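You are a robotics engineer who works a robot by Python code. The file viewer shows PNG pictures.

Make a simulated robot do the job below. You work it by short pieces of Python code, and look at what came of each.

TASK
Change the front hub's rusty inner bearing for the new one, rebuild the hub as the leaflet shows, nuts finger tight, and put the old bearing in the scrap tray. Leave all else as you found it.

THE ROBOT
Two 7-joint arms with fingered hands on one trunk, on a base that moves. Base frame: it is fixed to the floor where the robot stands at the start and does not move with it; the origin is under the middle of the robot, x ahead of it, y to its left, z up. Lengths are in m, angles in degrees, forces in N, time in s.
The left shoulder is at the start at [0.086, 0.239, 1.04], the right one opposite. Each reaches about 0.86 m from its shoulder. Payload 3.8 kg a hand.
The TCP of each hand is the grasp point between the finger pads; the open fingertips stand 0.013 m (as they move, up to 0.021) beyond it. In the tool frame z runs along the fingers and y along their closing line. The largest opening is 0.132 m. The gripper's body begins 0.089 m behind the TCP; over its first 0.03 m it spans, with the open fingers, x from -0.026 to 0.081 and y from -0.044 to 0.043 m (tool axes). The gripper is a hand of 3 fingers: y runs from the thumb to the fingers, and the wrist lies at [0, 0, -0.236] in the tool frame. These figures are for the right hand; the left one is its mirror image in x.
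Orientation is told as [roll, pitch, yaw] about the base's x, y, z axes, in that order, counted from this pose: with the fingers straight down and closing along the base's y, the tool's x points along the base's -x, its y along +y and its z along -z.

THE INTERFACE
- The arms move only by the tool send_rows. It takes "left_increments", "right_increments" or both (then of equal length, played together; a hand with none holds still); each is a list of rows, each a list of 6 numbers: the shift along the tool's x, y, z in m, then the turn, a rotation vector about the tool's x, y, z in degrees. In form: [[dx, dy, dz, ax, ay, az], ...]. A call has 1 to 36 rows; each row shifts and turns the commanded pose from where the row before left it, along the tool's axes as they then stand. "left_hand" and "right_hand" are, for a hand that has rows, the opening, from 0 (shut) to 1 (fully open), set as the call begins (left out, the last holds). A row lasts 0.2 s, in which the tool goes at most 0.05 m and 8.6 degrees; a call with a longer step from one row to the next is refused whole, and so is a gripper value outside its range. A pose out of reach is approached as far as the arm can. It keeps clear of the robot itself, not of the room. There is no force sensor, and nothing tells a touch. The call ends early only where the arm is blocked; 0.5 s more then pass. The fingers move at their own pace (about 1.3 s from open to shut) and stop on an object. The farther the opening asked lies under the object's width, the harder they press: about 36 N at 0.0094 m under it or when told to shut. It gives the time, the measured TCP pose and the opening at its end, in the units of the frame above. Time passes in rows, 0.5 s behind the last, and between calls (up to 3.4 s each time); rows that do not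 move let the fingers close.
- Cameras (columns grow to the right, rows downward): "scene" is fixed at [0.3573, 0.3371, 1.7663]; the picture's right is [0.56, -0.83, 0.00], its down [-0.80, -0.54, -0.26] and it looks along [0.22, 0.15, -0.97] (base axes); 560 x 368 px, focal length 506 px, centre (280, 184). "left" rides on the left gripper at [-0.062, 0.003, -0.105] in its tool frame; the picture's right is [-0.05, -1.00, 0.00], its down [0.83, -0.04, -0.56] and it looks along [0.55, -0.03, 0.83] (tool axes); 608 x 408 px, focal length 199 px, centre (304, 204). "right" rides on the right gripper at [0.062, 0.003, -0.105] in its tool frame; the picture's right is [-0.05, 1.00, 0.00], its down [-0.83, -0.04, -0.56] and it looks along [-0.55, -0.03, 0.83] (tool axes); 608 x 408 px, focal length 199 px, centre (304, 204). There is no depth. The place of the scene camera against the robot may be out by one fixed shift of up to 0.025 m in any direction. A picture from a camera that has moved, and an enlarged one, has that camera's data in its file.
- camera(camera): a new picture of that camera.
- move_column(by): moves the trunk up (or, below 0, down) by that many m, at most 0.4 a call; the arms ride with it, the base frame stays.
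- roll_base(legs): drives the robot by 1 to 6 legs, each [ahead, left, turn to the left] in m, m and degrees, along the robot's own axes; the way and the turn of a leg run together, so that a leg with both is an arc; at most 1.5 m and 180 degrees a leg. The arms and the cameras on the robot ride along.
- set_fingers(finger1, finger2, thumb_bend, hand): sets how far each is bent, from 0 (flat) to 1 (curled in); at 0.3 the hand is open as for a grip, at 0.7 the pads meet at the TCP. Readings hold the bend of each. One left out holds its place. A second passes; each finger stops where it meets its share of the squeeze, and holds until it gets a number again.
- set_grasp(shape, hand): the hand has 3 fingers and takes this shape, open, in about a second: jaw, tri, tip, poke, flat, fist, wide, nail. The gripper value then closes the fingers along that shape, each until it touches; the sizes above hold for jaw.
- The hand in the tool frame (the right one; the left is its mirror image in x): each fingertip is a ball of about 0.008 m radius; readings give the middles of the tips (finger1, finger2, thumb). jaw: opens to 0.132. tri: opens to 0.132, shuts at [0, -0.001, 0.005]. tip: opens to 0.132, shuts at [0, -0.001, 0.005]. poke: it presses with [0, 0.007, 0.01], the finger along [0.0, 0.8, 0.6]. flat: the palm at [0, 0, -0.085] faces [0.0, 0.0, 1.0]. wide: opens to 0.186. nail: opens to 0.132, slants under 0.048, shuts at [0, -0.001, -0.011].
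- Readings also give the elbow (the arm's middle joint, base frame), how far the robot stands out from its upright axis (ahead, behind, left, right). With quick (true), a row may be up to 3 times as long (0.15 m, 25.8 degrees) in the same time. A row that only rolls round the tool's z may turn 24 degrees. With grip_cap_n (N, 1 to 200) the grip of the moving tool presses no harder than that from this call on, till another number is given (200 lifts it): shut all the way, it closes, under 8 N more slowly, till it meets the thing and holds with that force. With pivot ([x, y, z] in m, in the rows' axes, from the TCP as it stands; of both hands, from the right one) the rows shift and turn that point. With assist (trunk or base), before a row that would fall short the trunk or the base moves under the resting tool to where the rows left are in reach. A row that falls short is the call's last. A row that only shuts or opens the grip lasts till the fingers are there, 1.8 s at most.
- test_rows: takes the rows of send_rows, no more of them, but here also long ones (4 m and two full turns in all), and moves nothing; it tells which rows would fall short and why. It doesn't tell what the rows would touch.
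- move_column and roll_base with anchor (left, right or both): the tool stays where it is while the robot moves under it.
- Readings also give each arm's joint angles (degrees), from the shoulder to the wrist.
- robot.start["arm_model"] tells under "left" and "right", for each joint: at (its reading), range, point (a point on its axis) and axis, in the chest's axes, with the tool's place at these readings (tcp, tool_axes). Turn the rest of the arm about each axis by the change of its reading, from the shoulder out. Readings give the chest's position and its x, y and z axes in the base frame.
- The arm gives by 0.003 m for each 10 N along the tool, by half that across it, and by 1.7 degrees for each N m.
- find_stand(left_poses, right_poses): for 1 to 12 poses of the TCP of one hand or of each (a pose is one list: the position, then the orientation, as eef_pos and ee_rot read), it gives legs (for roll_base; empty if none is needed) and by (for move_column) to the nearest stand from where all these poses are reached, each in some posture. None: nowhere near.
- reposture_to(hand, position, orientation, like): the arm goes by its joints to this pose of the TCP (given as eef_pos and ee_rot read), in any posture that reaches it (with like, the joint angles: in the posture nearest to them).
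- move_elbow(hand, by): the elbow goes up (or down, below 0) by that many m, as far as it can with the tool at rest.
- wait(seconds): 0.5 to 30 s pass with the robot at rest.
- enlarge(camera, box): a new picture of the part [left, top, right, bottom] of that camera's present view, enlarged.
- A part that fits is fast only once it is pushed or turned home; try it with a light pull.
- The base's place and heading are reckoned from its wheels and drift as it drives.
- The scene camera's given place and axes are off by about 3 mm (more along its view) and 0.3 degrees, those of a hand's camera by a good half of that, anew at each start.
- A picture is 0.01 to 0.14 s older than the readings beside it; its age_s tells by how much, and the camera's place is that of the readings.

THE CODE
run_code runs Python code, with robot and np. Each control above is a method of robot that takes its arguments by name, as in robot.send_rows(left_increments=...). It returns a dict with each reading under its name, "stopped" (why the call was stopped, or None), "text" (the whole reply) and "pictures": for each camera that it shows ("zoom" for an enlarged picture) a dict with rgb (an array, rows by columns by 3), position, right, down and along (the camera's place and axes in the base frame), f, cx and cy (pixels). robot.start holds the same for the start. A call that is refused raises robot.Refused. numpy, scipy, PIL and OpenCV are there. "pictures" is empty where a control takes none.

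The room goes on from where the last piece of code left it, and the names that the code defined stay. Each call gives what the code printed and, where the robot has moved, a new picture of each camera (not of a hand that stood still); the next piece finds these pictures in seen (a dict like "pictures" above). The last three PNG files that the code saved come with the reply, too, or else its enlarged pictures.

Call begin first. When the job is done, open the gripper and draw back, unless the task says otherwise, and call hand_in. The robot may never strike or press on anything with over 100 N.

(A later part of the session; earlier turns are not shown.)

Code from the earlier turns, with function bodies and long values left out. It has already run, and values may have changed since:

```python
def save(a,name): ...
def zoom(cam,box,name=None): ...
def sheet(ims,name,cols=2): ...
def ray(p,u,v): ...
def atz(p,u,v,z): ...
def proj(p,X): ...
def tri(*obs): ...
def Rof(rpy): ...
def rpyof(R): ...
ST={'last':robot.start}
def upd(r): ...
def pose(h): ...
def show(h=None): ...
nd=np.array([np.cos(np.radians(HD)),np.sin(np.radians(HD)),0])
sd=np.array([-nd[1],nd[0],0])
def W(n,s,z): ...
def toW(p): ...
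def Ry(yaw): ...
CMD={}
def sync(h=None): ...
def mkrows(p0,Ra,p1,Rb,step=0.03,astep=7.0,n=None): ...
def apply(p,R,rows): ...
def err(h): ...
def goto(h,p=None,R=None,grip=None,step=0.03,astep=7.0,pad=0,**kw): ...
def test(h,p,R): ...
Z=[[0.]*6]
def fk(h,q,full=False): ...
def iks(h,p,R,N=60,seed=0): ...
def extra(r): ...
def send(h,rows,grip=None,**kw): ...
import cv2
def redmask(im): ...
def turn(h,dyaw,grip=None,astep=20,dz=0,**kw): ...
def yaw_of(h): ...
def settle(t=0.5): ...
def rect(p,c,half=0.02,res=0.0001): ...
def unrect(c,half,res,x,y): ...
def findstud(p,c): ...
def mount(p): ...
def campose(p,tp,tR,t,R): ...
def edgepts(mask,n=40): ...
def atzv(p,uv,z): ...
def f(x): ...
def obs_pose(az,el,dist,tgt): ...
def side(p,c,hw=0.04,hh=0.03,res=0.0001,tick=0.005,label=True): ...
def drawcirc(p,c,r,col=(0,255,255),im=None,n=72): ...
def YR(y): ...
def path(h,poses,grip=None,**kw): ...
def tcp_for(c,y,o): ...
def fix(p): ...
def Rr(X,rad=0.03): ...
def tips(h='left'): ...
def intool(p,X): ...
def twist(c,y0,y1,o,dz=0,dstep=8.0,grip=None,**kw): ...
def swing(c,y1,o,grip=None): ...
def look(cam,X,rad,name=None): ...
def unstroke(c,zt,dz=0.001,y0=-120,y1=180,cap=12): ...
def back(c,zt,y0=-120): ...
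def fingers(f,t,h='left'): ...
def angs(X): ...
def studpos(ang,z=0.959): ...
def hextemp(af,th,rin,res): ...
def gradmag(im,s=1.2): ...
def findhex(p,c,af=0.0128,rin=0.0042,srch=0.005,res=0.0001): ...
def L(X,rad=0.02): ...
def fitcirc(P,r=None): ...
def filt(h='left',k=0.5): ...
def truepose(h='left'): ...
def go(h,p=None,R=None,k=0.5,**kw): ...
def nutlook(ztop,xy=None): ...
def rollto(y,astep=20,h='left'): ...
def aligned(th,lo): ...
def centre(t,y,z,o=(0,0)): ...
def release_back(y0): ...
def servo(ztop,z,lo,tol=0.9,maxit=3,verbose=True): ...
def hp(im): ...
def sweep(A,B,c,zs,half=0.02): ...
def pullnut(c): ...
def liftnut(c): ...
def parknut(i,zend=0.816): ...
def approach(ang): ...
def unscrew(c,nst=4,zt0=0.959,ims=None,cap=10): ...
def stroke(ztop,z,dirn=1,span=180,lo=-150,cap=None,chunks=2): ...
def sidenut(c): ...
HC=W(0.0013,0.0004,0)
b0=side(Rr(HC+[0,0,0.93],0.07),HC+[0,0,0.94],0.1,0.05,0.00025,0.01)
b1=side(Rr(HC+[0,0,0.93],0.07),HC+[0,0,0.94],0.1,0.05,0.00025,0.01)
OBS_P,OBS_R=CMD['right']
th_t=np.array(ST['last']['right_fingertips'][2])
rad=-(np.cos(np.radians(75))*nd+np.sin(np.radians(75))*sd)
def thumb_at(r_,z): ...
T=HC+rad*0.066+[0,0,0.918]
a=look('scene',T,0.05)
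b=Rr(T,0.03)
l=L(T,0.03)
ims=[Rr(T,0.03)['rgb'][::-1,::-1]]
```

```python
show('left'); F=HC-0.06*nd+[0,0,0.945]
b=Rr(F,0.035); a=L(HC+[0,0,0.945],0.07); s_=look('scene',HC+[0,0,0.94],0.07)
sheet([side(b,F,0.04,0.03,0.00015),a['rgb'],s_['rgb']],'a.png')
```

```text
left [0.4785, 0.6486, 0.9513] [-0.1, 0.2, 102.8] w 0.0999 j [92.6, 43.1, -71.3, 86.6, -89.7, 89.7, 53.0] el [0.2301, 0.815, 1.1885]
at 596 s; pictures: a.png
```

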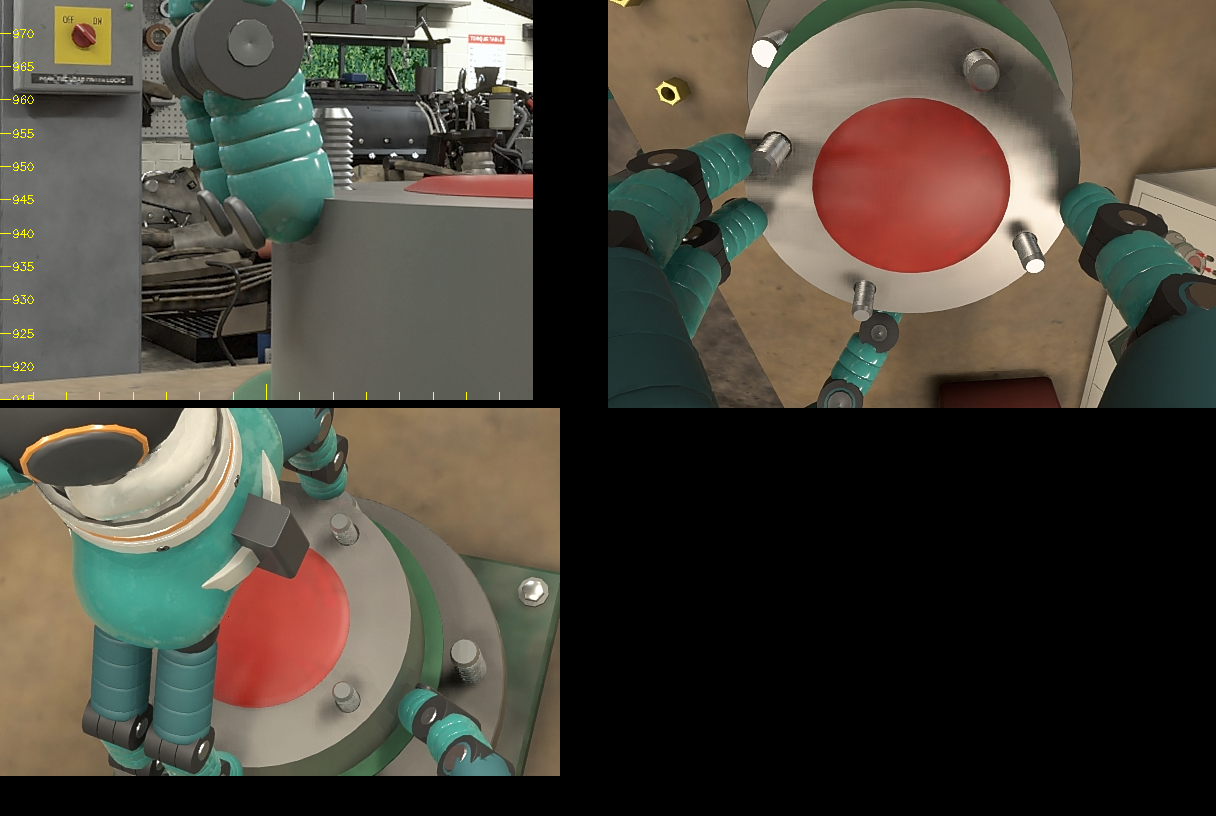

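```python
goto('right',thumb_at(0.066,0.922),OBS_R,step=0.004)
send('left',Z,1.0); filt('left',0.8); go('left',HC+[0,0,0.930],step=0.007)
r=send('left',Z,0.70,grip_cap_n=36); settle(); print(r['left_grip_width'],tips().ravel(),err('left'))
ims=[Rr(T,0.03)['rgb'][::-1,::-1]]
for k in range(3):
    goto('left',CMD['left'][0]+[0,0,0.004],step=0.002); print(err('left')[0],err('right')[0],tips('right')[2],tips().ravel())
    ims.append(Rr(T,0.03)['rgb'][::-1,::-1])
sheet(ims,'a.png')
```

```text
0.1047 [-12.3  59.4   5.1  11.9  59.2   5.5   1.  -61.2   5.1] (array([ 0.1765,  0.2379, -0.7   ]), array([-0.006 ,  0.4589,  0.0963]))
[ 0.0765  0.1379 -2.1   ] [ 0.3199  1.7694 -0.4358] [ -0.3 -74.7   4. ] [-12.3  59.4   5.1  11.9  59.2   5.5   1.  -61.2   5.1]
[1.4765 0.8379 1.    ] [ 0.4199  1.7694 -0.8358] [ -0.3 -74.7   4. ] [-12.3  59.4   5.1  11.9  59.2   5.5   1.  -61.2   5.1]
[-1.2235  0.1379 -0.1   ] [ 0.3199  1.8694 -0.9358] [ -0.3 -74.7   4. ] [-12.3  59.4   5.1  11.9  59.2   5.5   1.  -61.2   5.1]
at 603 s; pictures: scene, left, a.png
```

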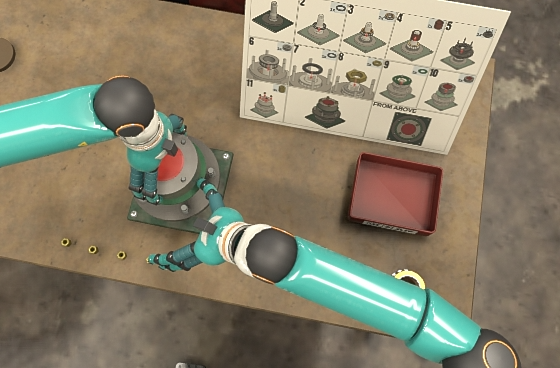

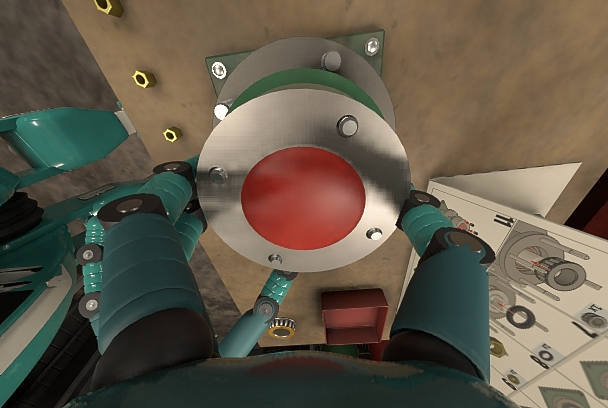

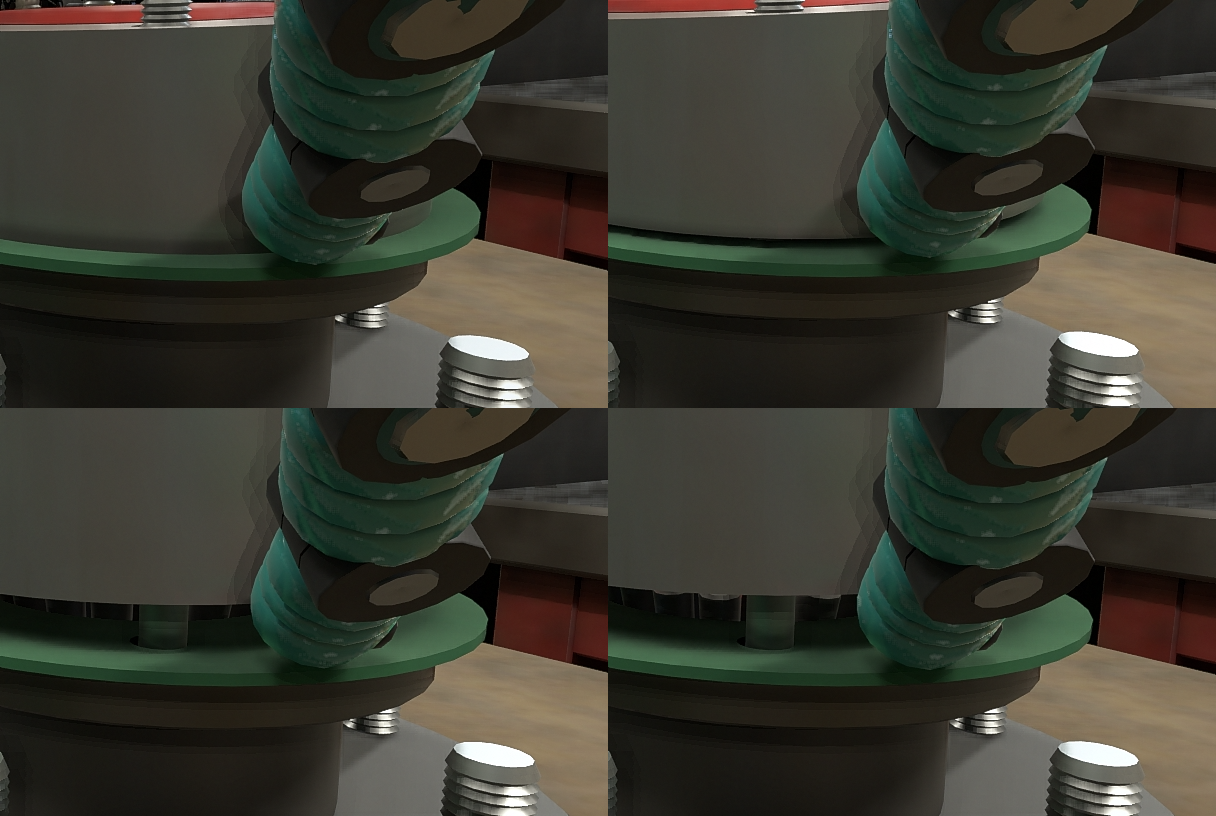

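```python
goto('right',thumb_at(0.12,0.94),OBS_R,step=0.02); go('right',OBS_P,OBS_R)
goto('left',CMD['left'][0]+[0,0,0.05],step=0.006); print(err('left'),tips().ravel())
b=side(Rr(HC+[0,0,0.95],0.07),HC+[0,0,0.955],0.1,0.06,0.00025,0.01)
go('left',CMD['left'][0]+[0,0,0.02]); CAPP=W(0.0,0.41,0)
print(test('left',CAPP+[0,0,0.83],YR(80)))
go('left',CAPP+[0,0,1.0],step=0.025); go('left',CAPP+[0,0,0.85],step=0.02); print(err('left'),tips().ravel(),ST['last']['left_joint angles'])
sheet([b],'a.png',1)
```

```text
(array([-0.0235, -1.7621,  0.3   ]), array([ 0.1051, -0.0291, -0.5024])) [-12.3  59.4   5.1  11.9  59.2   5.5   1.  -61.2   5.1]
every row is in reach
left fingertips at the last pose, as now bent (base frame): [[0.26, 1.024, 0.826], [0.265, 1.0, 0.826], [0.38, 1.038, 0.826]]
(array([-0.0403,  0.2529, -0.4   ]), array([ 0.0497,  0.0045, -0.0753])) [-12.3  59.4   5.1  11.9  59.2   5.5   0.2 -61.8   3.7] [67.9, 76.3, -69.3, 69.7, -85.4, 74.4, -2.3]
at 615 s; pictures: scene, right, left, a.png
```

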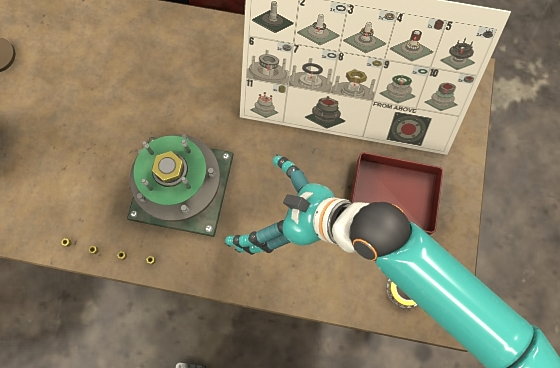

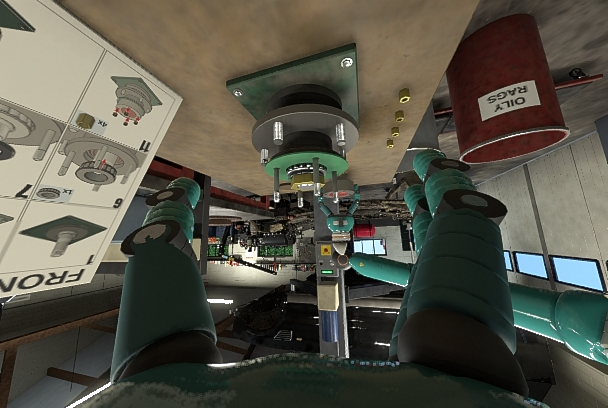

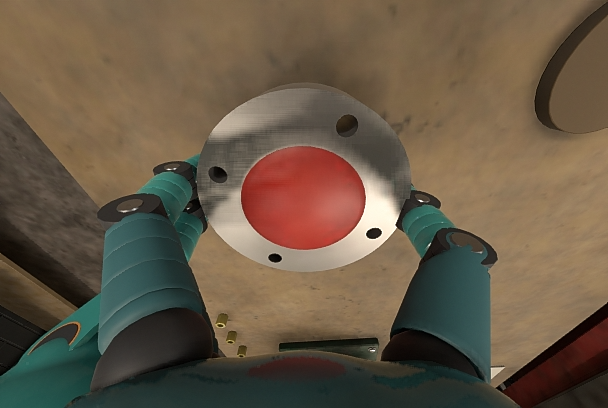

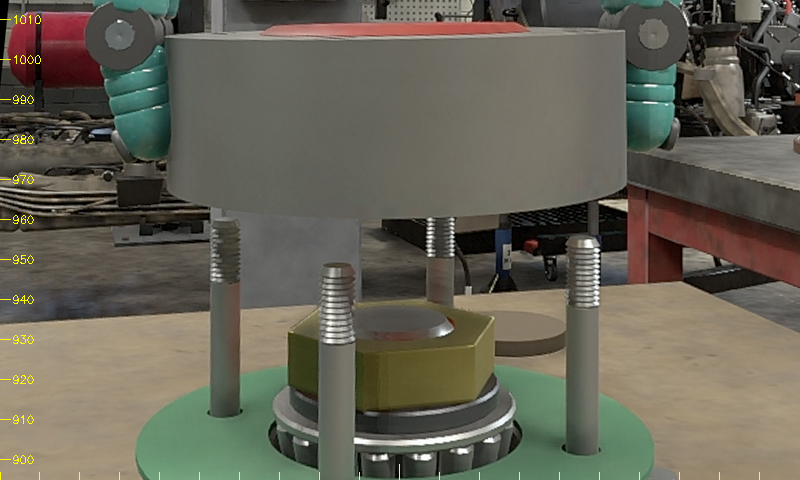

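```python
go('left',CAPP+[0,0,0.831],step=0.008); goto('left',CAPP+[0,0,0.8235],step=0.003); print(err('left'),tips().ravel())
send('left',Z,1.0); filt(); go('left',CAPP+[0,0,0.89],step=0.015)
def redc(z):
    a=L(np.r_[CMD['left'][0][:2],z],0.065); E=edgepts(redmask(a['rgb'])[0],60); xx,rs=fitcirc(atzv(a,E,z)); return np.array([xx[0],xx[1],z]),xx[2],a
X,r_,a0=redc(0.84); print(toW(X),r_); CAPX=X
go('left',CAPP+[0,0,1.0]); go('left',HC+[0,0,1.0],YR(80)); VS=[]
for y in (80,-10,-100):
    rollto(y,23.9); filt(); VS.append(L(W(0,0,0.92),0.075))
sheet([a0['rgb']]+[v['rgb'] for v in VS],'a.png')
save(side(Rr(HC+[0,0,0.925],0.045),HC+[0,0,0.925],0.07,0.04,0.000125,0.005),'b.png')
```

```text
(array([-0.1806, -1.4941,  0.7   ]), array([-0.0454,  0.0892,  0.0124])) [-12.3  59.4   5.1  11.9  59.2   5.5   0.2 -61.8   3.7]
[0.     0.4116 0.84  ] 0.03212819826681709
at 628 s; pictures: scene, left, a.png, b.png
```

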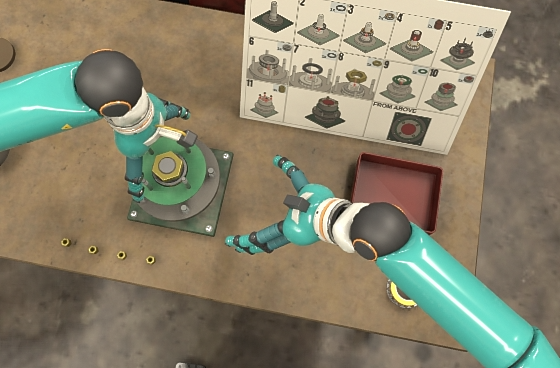

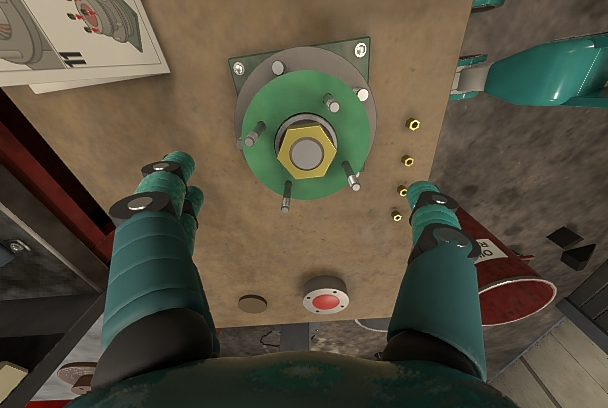

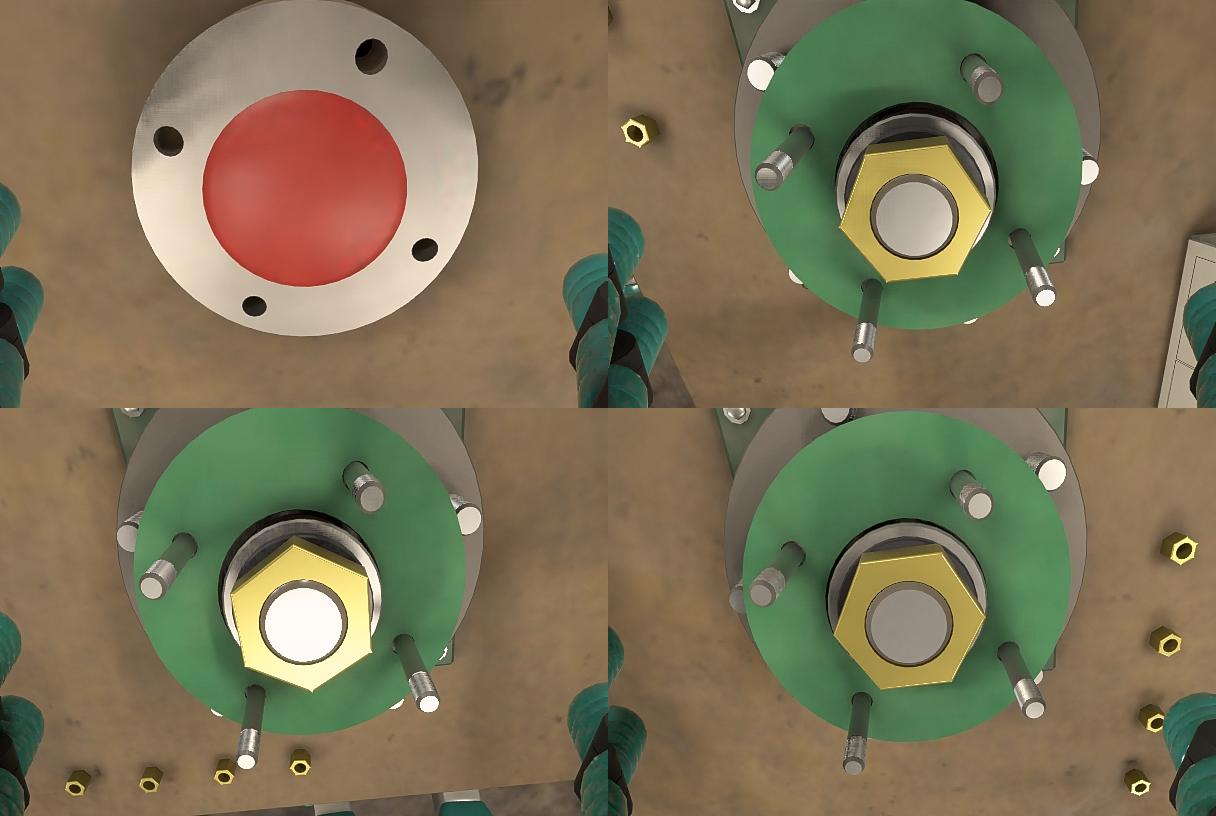

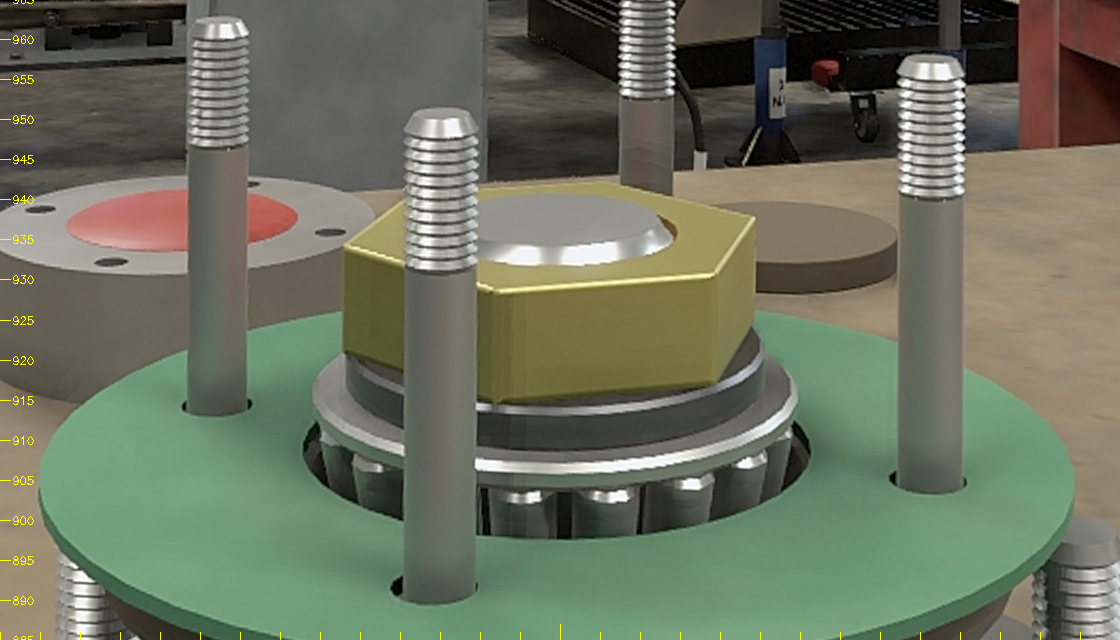

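```python
def greenmask(im):
    a=im.astype(float); m=(a[...,1]-a[...,0]>25)&(a[...,1]-a[...,2]>12)&(a[...,1]>70)
    n,l,st,c=cv2.connectedComponentsWithStats(m.astype(np.uint8)); k=1+np.argmax(st[1:,4]); return l==k
def ringfit(p,c,r,srch=0.004,res=0.0002,rs=None):
    """best centre of circle(s) of radius r on the plane z=c[2], by edge strength"""
    rs=[r] if rs is None else rs
    half=max(rs)+srch+0.002; im=rect(p,c,half,res); g=gradmag(im)
    n=int(max(rs)/res)+3; T=np.zeros((2*n+1,2*n+1),np.uint8)
    for q in rs: cv2.circle(T,(n*16,n*16),int(q/res*16),255,1,cv2.LINE_AA,4)
    T=T.astype(np.float32); T/=T.sum(); f=cv2.filter2D(g,-1,T); m=int((half-srch)/res); f=f[m:-m,m:-m]
    y,x=np.unravel_index(np.argmax(f),f.shape); im=im.copy(); sub=im[y+m-n:y+m+n+1,x+m-n:x+m+n+1]; sub[T>T.max()*0.7]=(255,0,255)
    return unrect(c,half,res,x+m,y+m),float(f[y,x]/g.mean()),im
def studs(p,c,z=0.959,r=0.046,rs=0.0031,srch=0.004,n=4,res=0.0002,guess=None,span=45):
    """centre and angle of the ring of stud tops"""
    c=np.r_[c[:2],z]; half=r+rs+srch+0.002; im=rect(p,c,half,res); g=gradmag(im); g-=cv2.GaussianBlur(g,(0,0),8)
    k=int(rs/res)+3; T=np.zeros((2*k+1,2*k+1),np.uint8); cv2.circle(T,(k*16,k*16),int(rs/res*16),255,1,cv2.LINE_AA,4); T=T.astype(np.float32); T/=T.sum()
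    f=cv2.filter2D(g,-1,T); N=f.shape[0]; m=int(srch/res); best=(-9,)
    for an in (np.arange(0,360/n,0.25) if guess is None else np.arange(guess-span,guess+span,0.25)):
        acc=0
        for j in range(n):
            t=np.radians(an+360/n*j); x=int(round((N-1)/2-r*np.sin(t)/res)); y=int(round((N-1)/2-r*np.cos(t)/res))
            acc=acc+f[y-m:y+m+1,x-m:x+m+1]
        yy,xx=np.unravel_index(acc.argmax(),acc.shape)
        if acc[yy,xx]>best[0]: best=(acc[yy,xx],an,xx-m,yy-m)
    sc,an,dx,dy=best; return c-dx*res*sd-dy*res*nd,float(an),float(sc/n)
for v in VS:
    E=edgepts(greenmask(v['rgb']),120); E=E[(E[:,1]>3)]; xx,rs=fitcirc(atzv(v,E,0.905)); X,an,sc=studs(v,HC); Y,s2,_=ringfit(v,HC+[0,0,0.935],0.013,rs=[0.013,0.0153])
    print(toW([xx[0],xx[1],0])*1000,xx[2]*1000,'studs',toW(X)*1000,an,round(sc,2),'spindle',toW(Y)*1000,round(s2,2))
E=edgepts(redmask(a0['rgb'])[0],60); print(fitcirc(atzv(a0,E,0.84)))
for z in (0.834,0.837,0.84): print(z,studs(a0,CAPX,z=z,rs=0.005)[1:])
```

```text
[0.5607 3.6484 0.    ] 60.620351383268336 studs [  1.1   1.  959. ] 58.75 0.66 spindle [  0.1  -0.4 935. ] 3.33
[1.0967 2.0424 0.    ] 62.60587175708906 studs [  1.9   1.  959. ] 58.5 0.83 spindle [  0.5   0.  935. ] 3.65
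[2.1685 1.7333 0.    ] 63.54274951972272 studs [  2.3   0.6 959. ] 58.5 0.62 spindle [  1.3  -0.2 935. ] 3.25
(array([0.3193, 1.025 , 0.0321]), np.float64(6.52232990053514e-05))
0.834 (58.75, 0.5463034510612488)
0.837 (58.75, 0.3719933331012726)
0.84 (54.5, 0.15333330631256104)
at 628 s; pictures: none, as the robot has not moved
```

```python
GC=W(0.0015,0.0013,0); YG=58.5+45
rollto(YG,23.9); filt(); fingers(0.26,0.26); print(tips())
go('left',GC+[0,0,0.96],YR(YG),step=0.02); go('left',GC+[0,0,0.92],step=0.01); go('left',GC+[0,0,0.9085],step=0.006); print(err('left'))
b=side(Rr(HC+[0,0,0.915],0.07),HC+[0,0,0.915],0.1,0.04,0.0002,0.005); save(b,'a.png')
```

```text
[[-11.8  78.3   3.5]
 [ 11.7  77.6   3.6]
 [ -0.1 -78.6   2.5]]
(array([-0.7921, -0.5658, -0.3   ]), array([0.0256, 0.0497, 0.    ]))
at 634 s; pictures: scene, left, a.png
```

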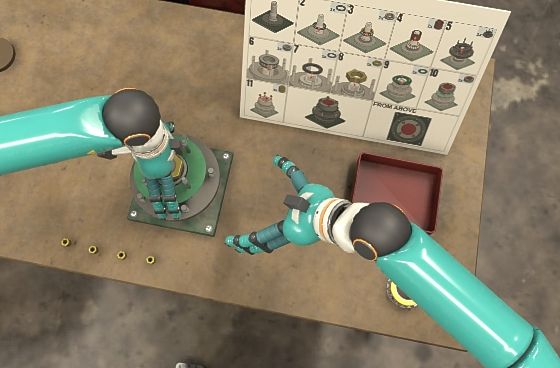

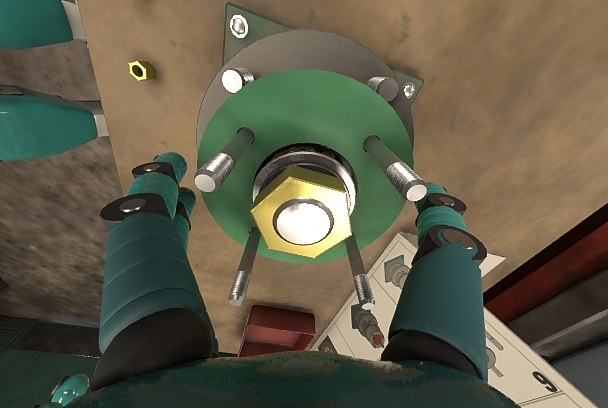

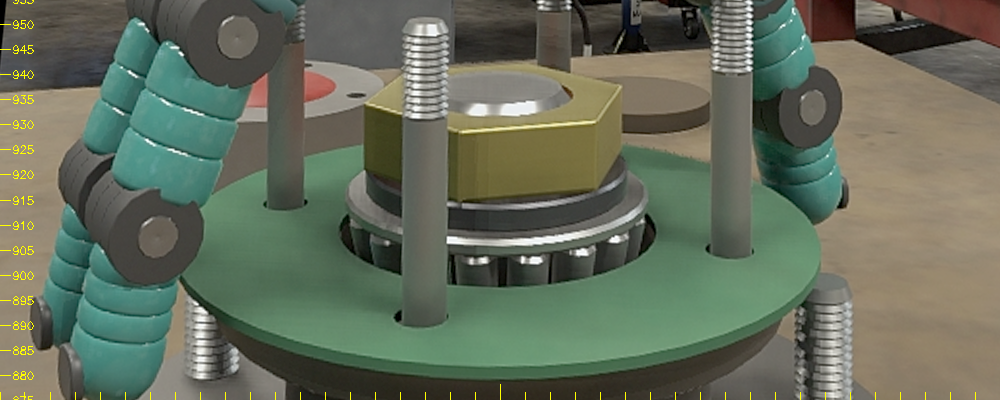

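```python
r=send('left',Z,0.84,grip_cap_n=10); settle(); print(r['left_grip_width'],tips().ravel(),err('left'))
b0=side(Rr(HC+[0,0,0.915],0.07),HC+[0,0,0.915],0.1,0.04,0.0002,0.005)
goto('left',CMD['left'][0]+[0,0,0.008],step=0.002); print(tips().ravel(),err('left'))
b1=side(Rr(HC+[0,0,0.915],0.07),HC+[0,0,0.915],0.1,0.04,0.0002,0.005); sheet([b0,b1],'a.png',1)
```

```text
0.1245 [-12.   68.1   7.1  11.8  67.4   5.9   0.1 -68.9   5.1] (array([-0.4921, -0.4658, -0.    ]), array([-0.1143,  0.0711,  0.2   ]))
[-12.   68.1   7.1  11.8  67.4   5.9   0.1 -68.9   5.1] (array([-0.5921,  0.5342, -1.6   ]), array([0.0255, 0.0497, 0.1   ]))
at 637 s; pictures: scene, left, a.png
```

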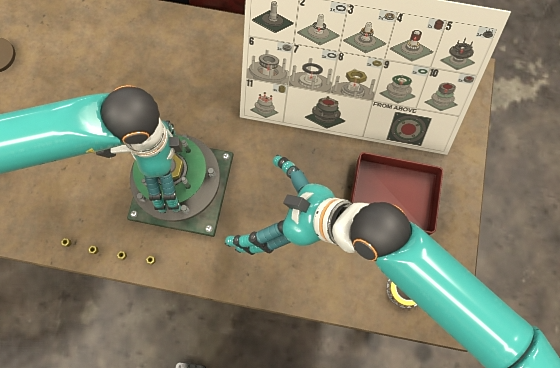

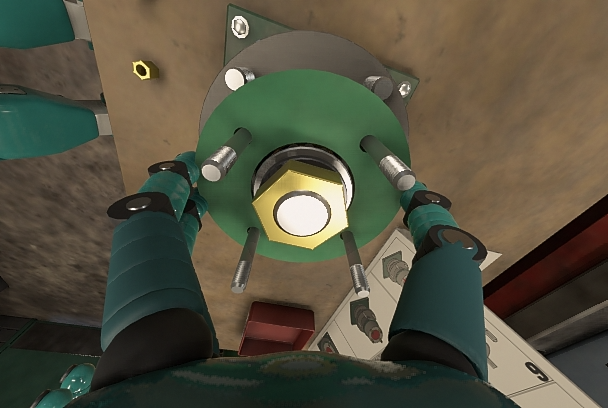

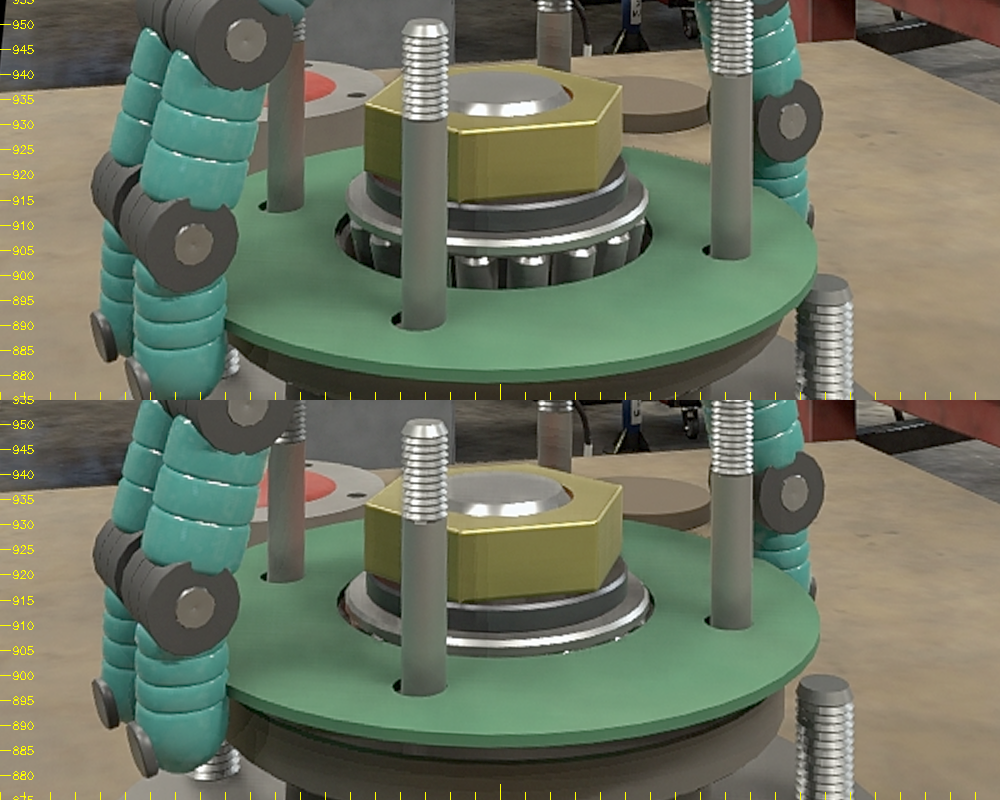

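```python
goto('left',CMD['left'][0]+[0,0,0.012],step=0.002); print(tips().ravel(),err('left')[0])
b0=side(Rr(HC+[0,0,0.93],0.07),HC+[0,0,0.935],0.1,0.04,0.0002,0.005)
goto('left',CMD['left'][0]+[0,0,0.048],step=0.004); print(tips().ravel(),err('left')[0]); filt()
b1=side(Rr(HC+[0,0,0.96],0.07),HC+[0,0,0.96],0.1,0.04,0.0002,0.005); sheet([b0,b1],'a.png',1)
GASK_HELD=L(CMD['left'][0],0.07); save(GASK_HELD['rgb'],'b.png')
```

```text
[-12.   68.1   7.1  11.8  67.4   5.9   0.1 -68.9   5.1] [ 0.3079  0.8342 -1.9   ]
[-12.   68.1   7.1  11.8  67.4   5.9   0.1 -68.9   5.1] [ 0.0079 -0.2658 -1.1   ]
at 641 s; pictures: scene, left, a.png, b.png
```

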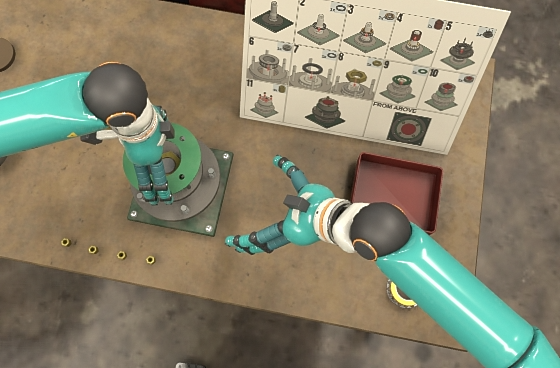

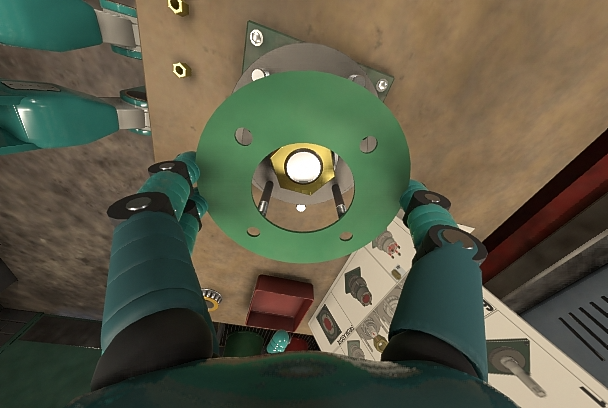

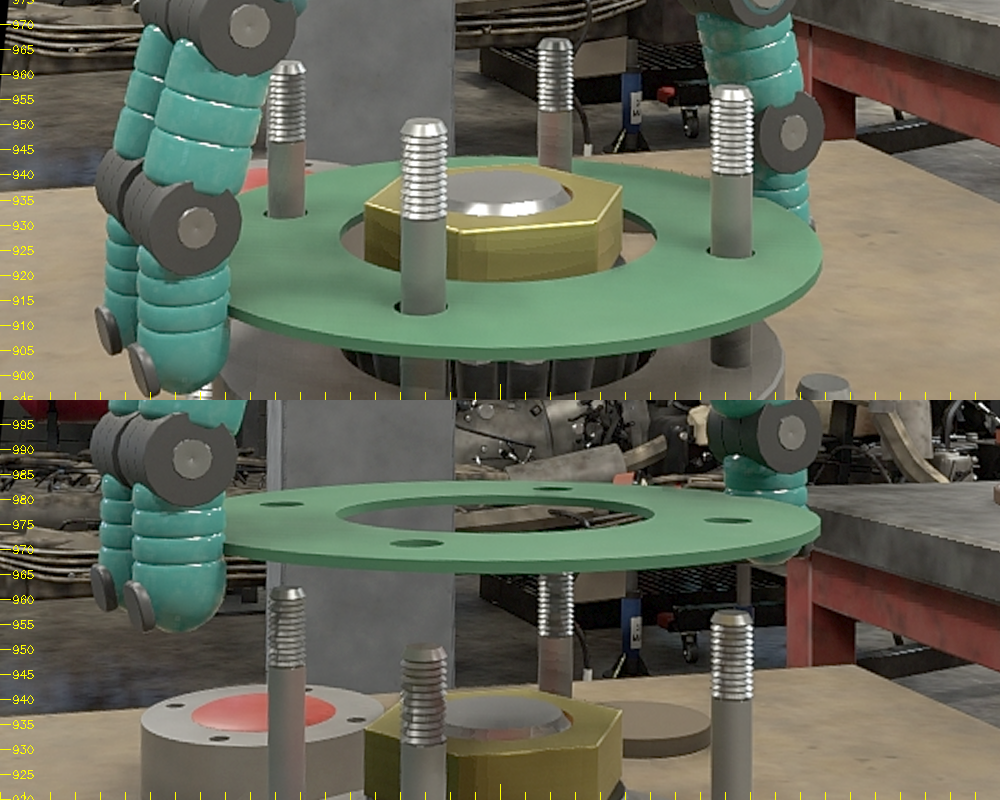

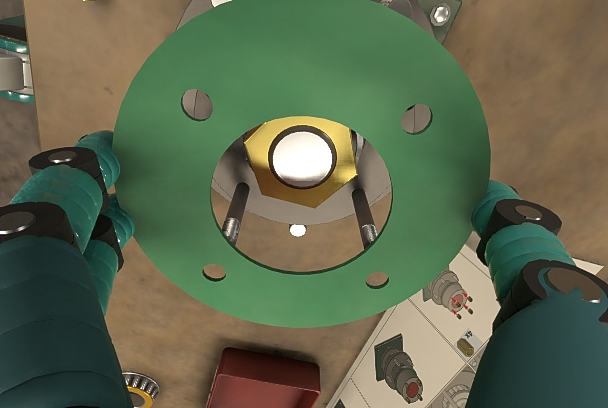

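```python
go('left',CMD['left'][0]+[0,0,0.015]); go('left',CAPX*[1,1,0]+[0,0,0.99],step=0.025); go('left',CAPX*[1,1,0]+[0,0,0.86],step=0.02); go('left',CAPX*[1,1,0]+[0,0,0.848],step=0.006); print(err('left'))
ims=[side(Rr(CAPX,0.04),CAPX,0.09,0.035,0.0002,0.005)]
goto('left',CAPX*[1,1,0]+[0,0,0.842],step=0.003); print(err('left'),tips().ravel())
ims.append(side(Rr(CAPX,0.04),CAPX,0.09,0.035,0.0002,0.005)); sheet(ims,'a.png',1); save(L(CAPX,0.07)['rgb'],'b.png')
```

```text
(array([ 0.2577, -0.0647,  0.4   ]), array([0.004 , 0.0078, 0.0094]))
(array([-1.9847,  0.2707, -0.4   ]), array([0.004 , 0.0078, 0.0094])) [-12.2  68.4   6.1  11.8  67.4   5.9  -0.2 -67.9   5.5]
at 649 s; pictures: scene, left, a.png, b.png
```

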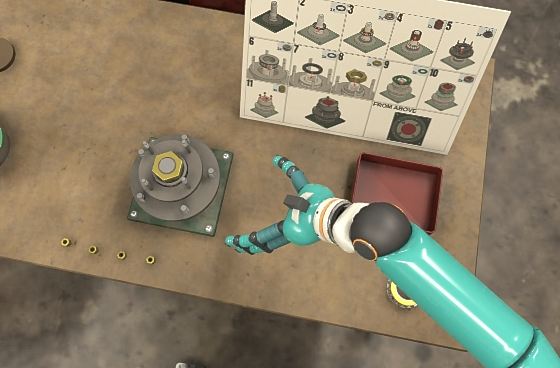

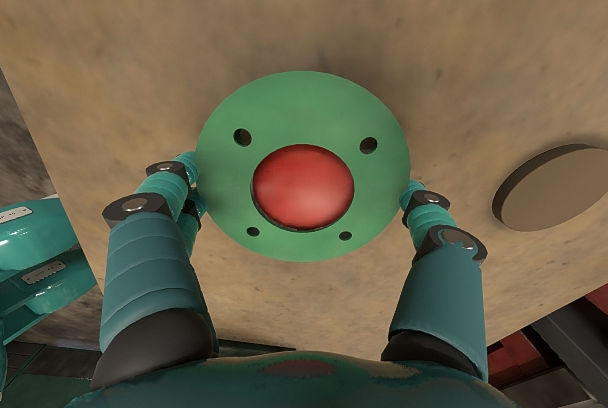

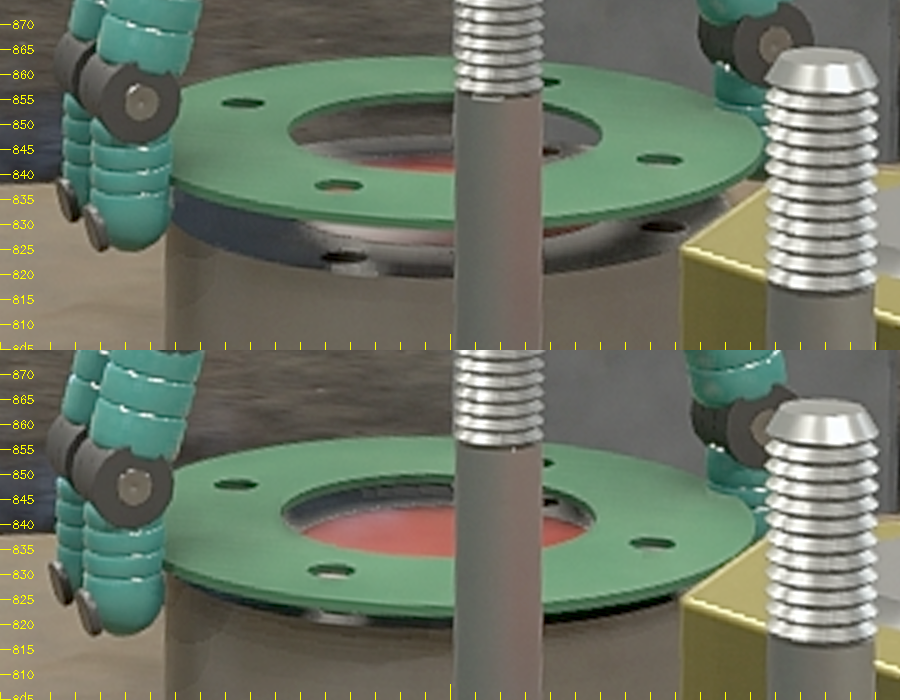

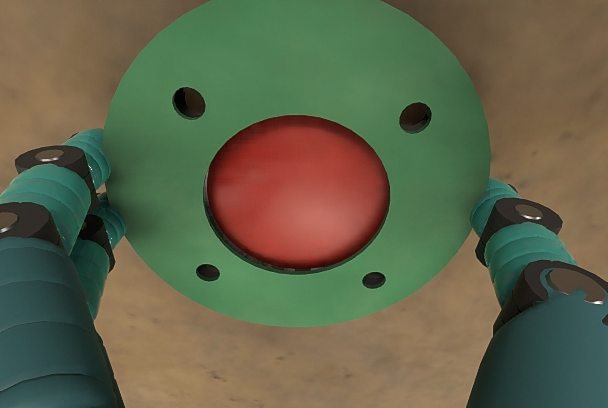

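```python
goto('left',CMD['left'][0]+0.001*nd+[0,0,-0.0035],step=0.002); print(err('left'),pose('left')[0]); GASK_PUT=(truepose()[0].copy(),YG)
ims=[side(Rr(CAPX,0.04),CAPX,0.09,0.035,0.0002,0.005)]
fingers(0.26,0.26); filt(); go('left',CMD['left'][0]+[0,0,0.05],step=0.01)
ims.append(side(Rr(CAPX,0.04),CAPX,0.09,0.035,0.0002,0.005)); sheet(ims,'a.png',1)
go('left',CMD['left'][0]*[1,1,0]+[0,0,1.0]); SP=W(0.0007,-0.0002,0); go('left',SP+[0,0,0.99],YR(YG))
a=L(SP+[0,0,0.935],0.06); X,th,sc,im=findhex(a,SP+[0,0,0.935],af=0.046,rin=0.0153,srch=0.004,res=0.0002); print(toW(X),th,sc,studs(a,SP)); save(im,'b.png')
```

```text
(array([-0.2072, -0.8152, -1.3   ]), array([0.004 , 0.0078, 0.0094])) [0.32   1.0246 0.8372]
[0.0013 0.0002 0.935 ] 30.0 3.187668800354004 (array([0.4796, 0.6472, 0.959 ]), 58.25, 0.9193024039268494)
at 657 s; pictures: scene, left, a.png, b.png
```

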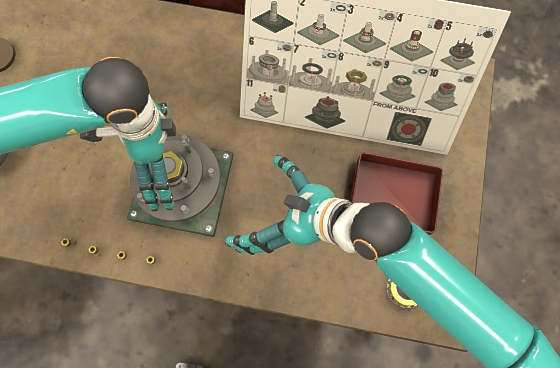

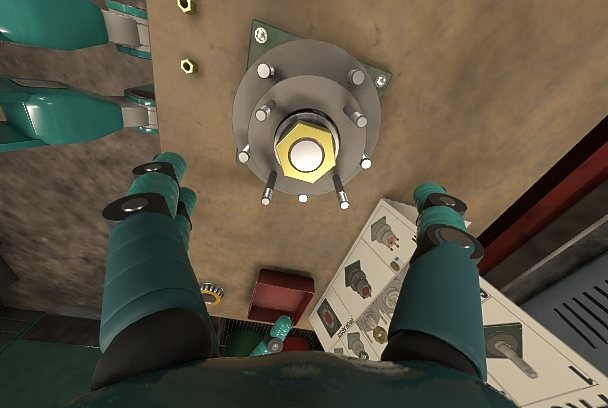

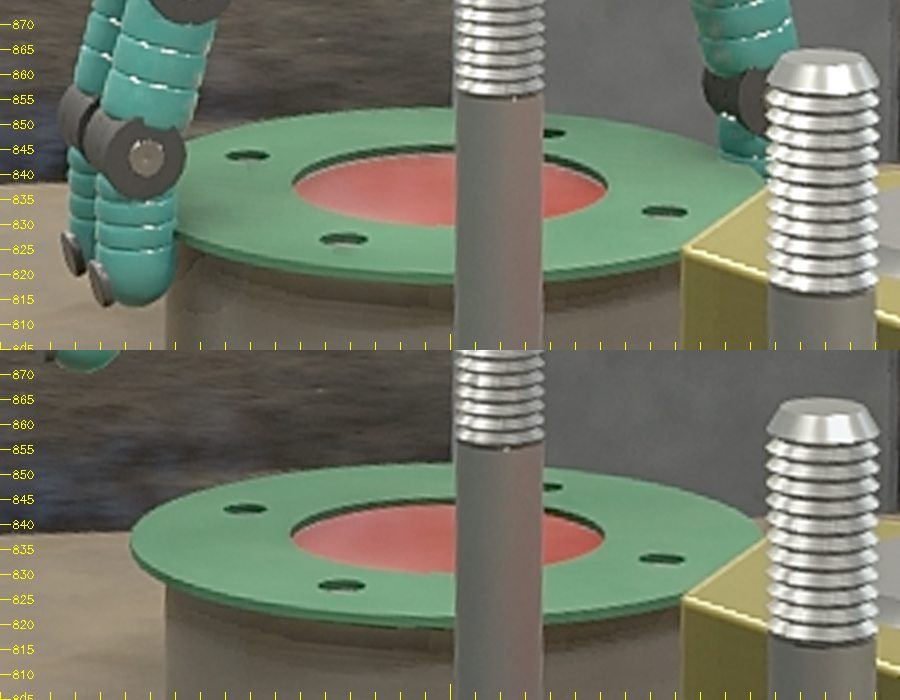

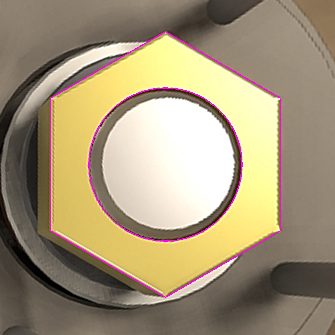

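```python
upd(robot.set_grasp(shape='jaw',hand='left')); send('left',Z,0.48); rollto(9,23.9); filt()
SP=W(0.001,0.0,0); go('left',SP+[0,0,0.985],YR(9))
def biglook(zt=0.935):
    a=L(SP+[0,0,zt],0.06); X,th,sc,im=findhex(a,SP+[0,0,zt],af=0.046,rin=0.0153,srch=0.004,res=0.0002); return X,intool(a,X),th,sc,a
X,t,th,sc,a=biglook(); print(t,th,sc)
go('left',SP+[0,0,0.95],step=0.012); go('left',SP+[0,0,0.934],step=0.006); print(err('left'))
a0=L(SP+[0,0,0.935],0.06)
r=send('left',Z,0.22,grip_cap_n=25); settle(); print(r['left_grip_width'],tips().ravel(),err('left'))
a1=L(SP+[0,0,0.935],0.06); b=side(Rr(SP+[0,0,0.935],0.045),SP+[0,0,0.935],0.06,0.04,0.0002,0.005)
sheet([a0['rgb'],a1['rgb'],b],'a.png')
```

```text
[ 0.6083 -1.067  49.9261] 30.0 3.096841812133789
(array([ 0.2377, -0.2197, -0.8   ]), array([-0.0066,  0.0106,  0.    ]))
0.0434 [-12.2  27.1   3.9  13.1  29.3   5.    0.4 -28.6   2.8] (array([ 0.8377,  0.0803, -0.5   ]), array([ 0.131 , -0.0221, -0.2001]))
at 666 s; pictures: scene, left, a.png
```

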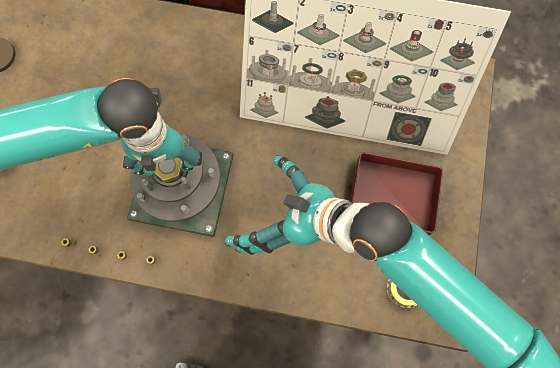

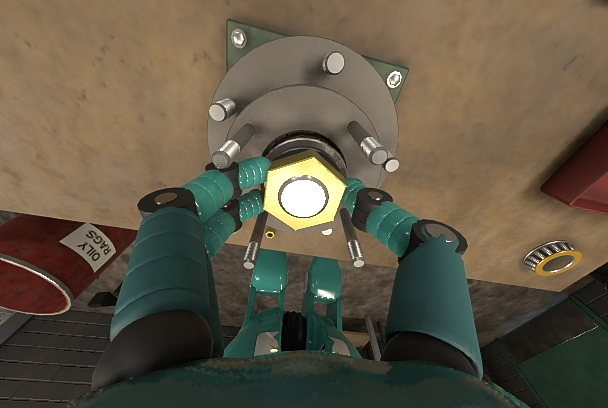

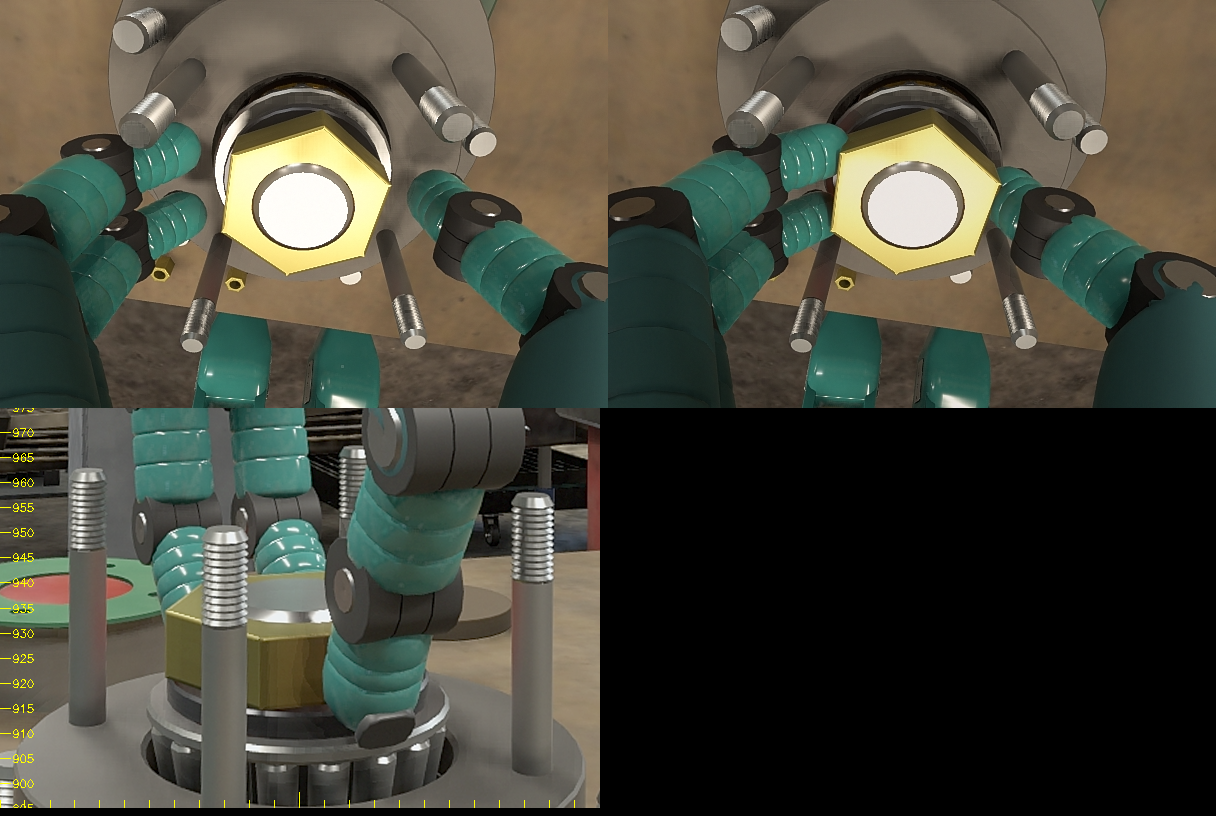

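```python
ims=[]
for y in (24,39,99):
    rollto(y,4 if y<50 else 8); print(y,tips().ravel(),err('left')); a=L(SP+[0,0,0.935],0.06); ims.append(a['rgb'])
    print(findhex(a,SP+[0,0,0.935],af=0.046,rin=0.0153,srch=0.004,res=0.0002)[1:3],studs(a,SP)[1:])
sheet(ims,'a.png')
```

```text
24 [-12.2  27.1   3.9  13.1  29.3   5.    0.4 -28.6   2.8] (array([ 0.3377,  0.4803, -0.3   ]), array([ 0.3283, -0.0678, -0.5998]))
(np.float64(44.0), 2.831684112548828) (58.25, 0.5785669684410095)
39 [-12.2  27.1   3.9  13.1  29.3   5.    0.4 -28.6   2.8] (array([ 0.9377,  2.2803, -1.2   ]), array([ 0.3169,  0.0049, -0.6998]))
(np.float64(58.0), 2.7868125438690186) (63.5, 0.583134651184082)
99 [-11.7  21.4   3.8  12.4  26.9   4.6   0.  -23.2   3.3] (array([-1.4623,  5.6803,  3.5   ]), array([ 0.3012,  0.0832, -0.0002]))
(np.float64(16.0), 2.6235694885253906) (34.25, 0.4429388642311096)
at 670 s; pictures: scene, left, a.png
```

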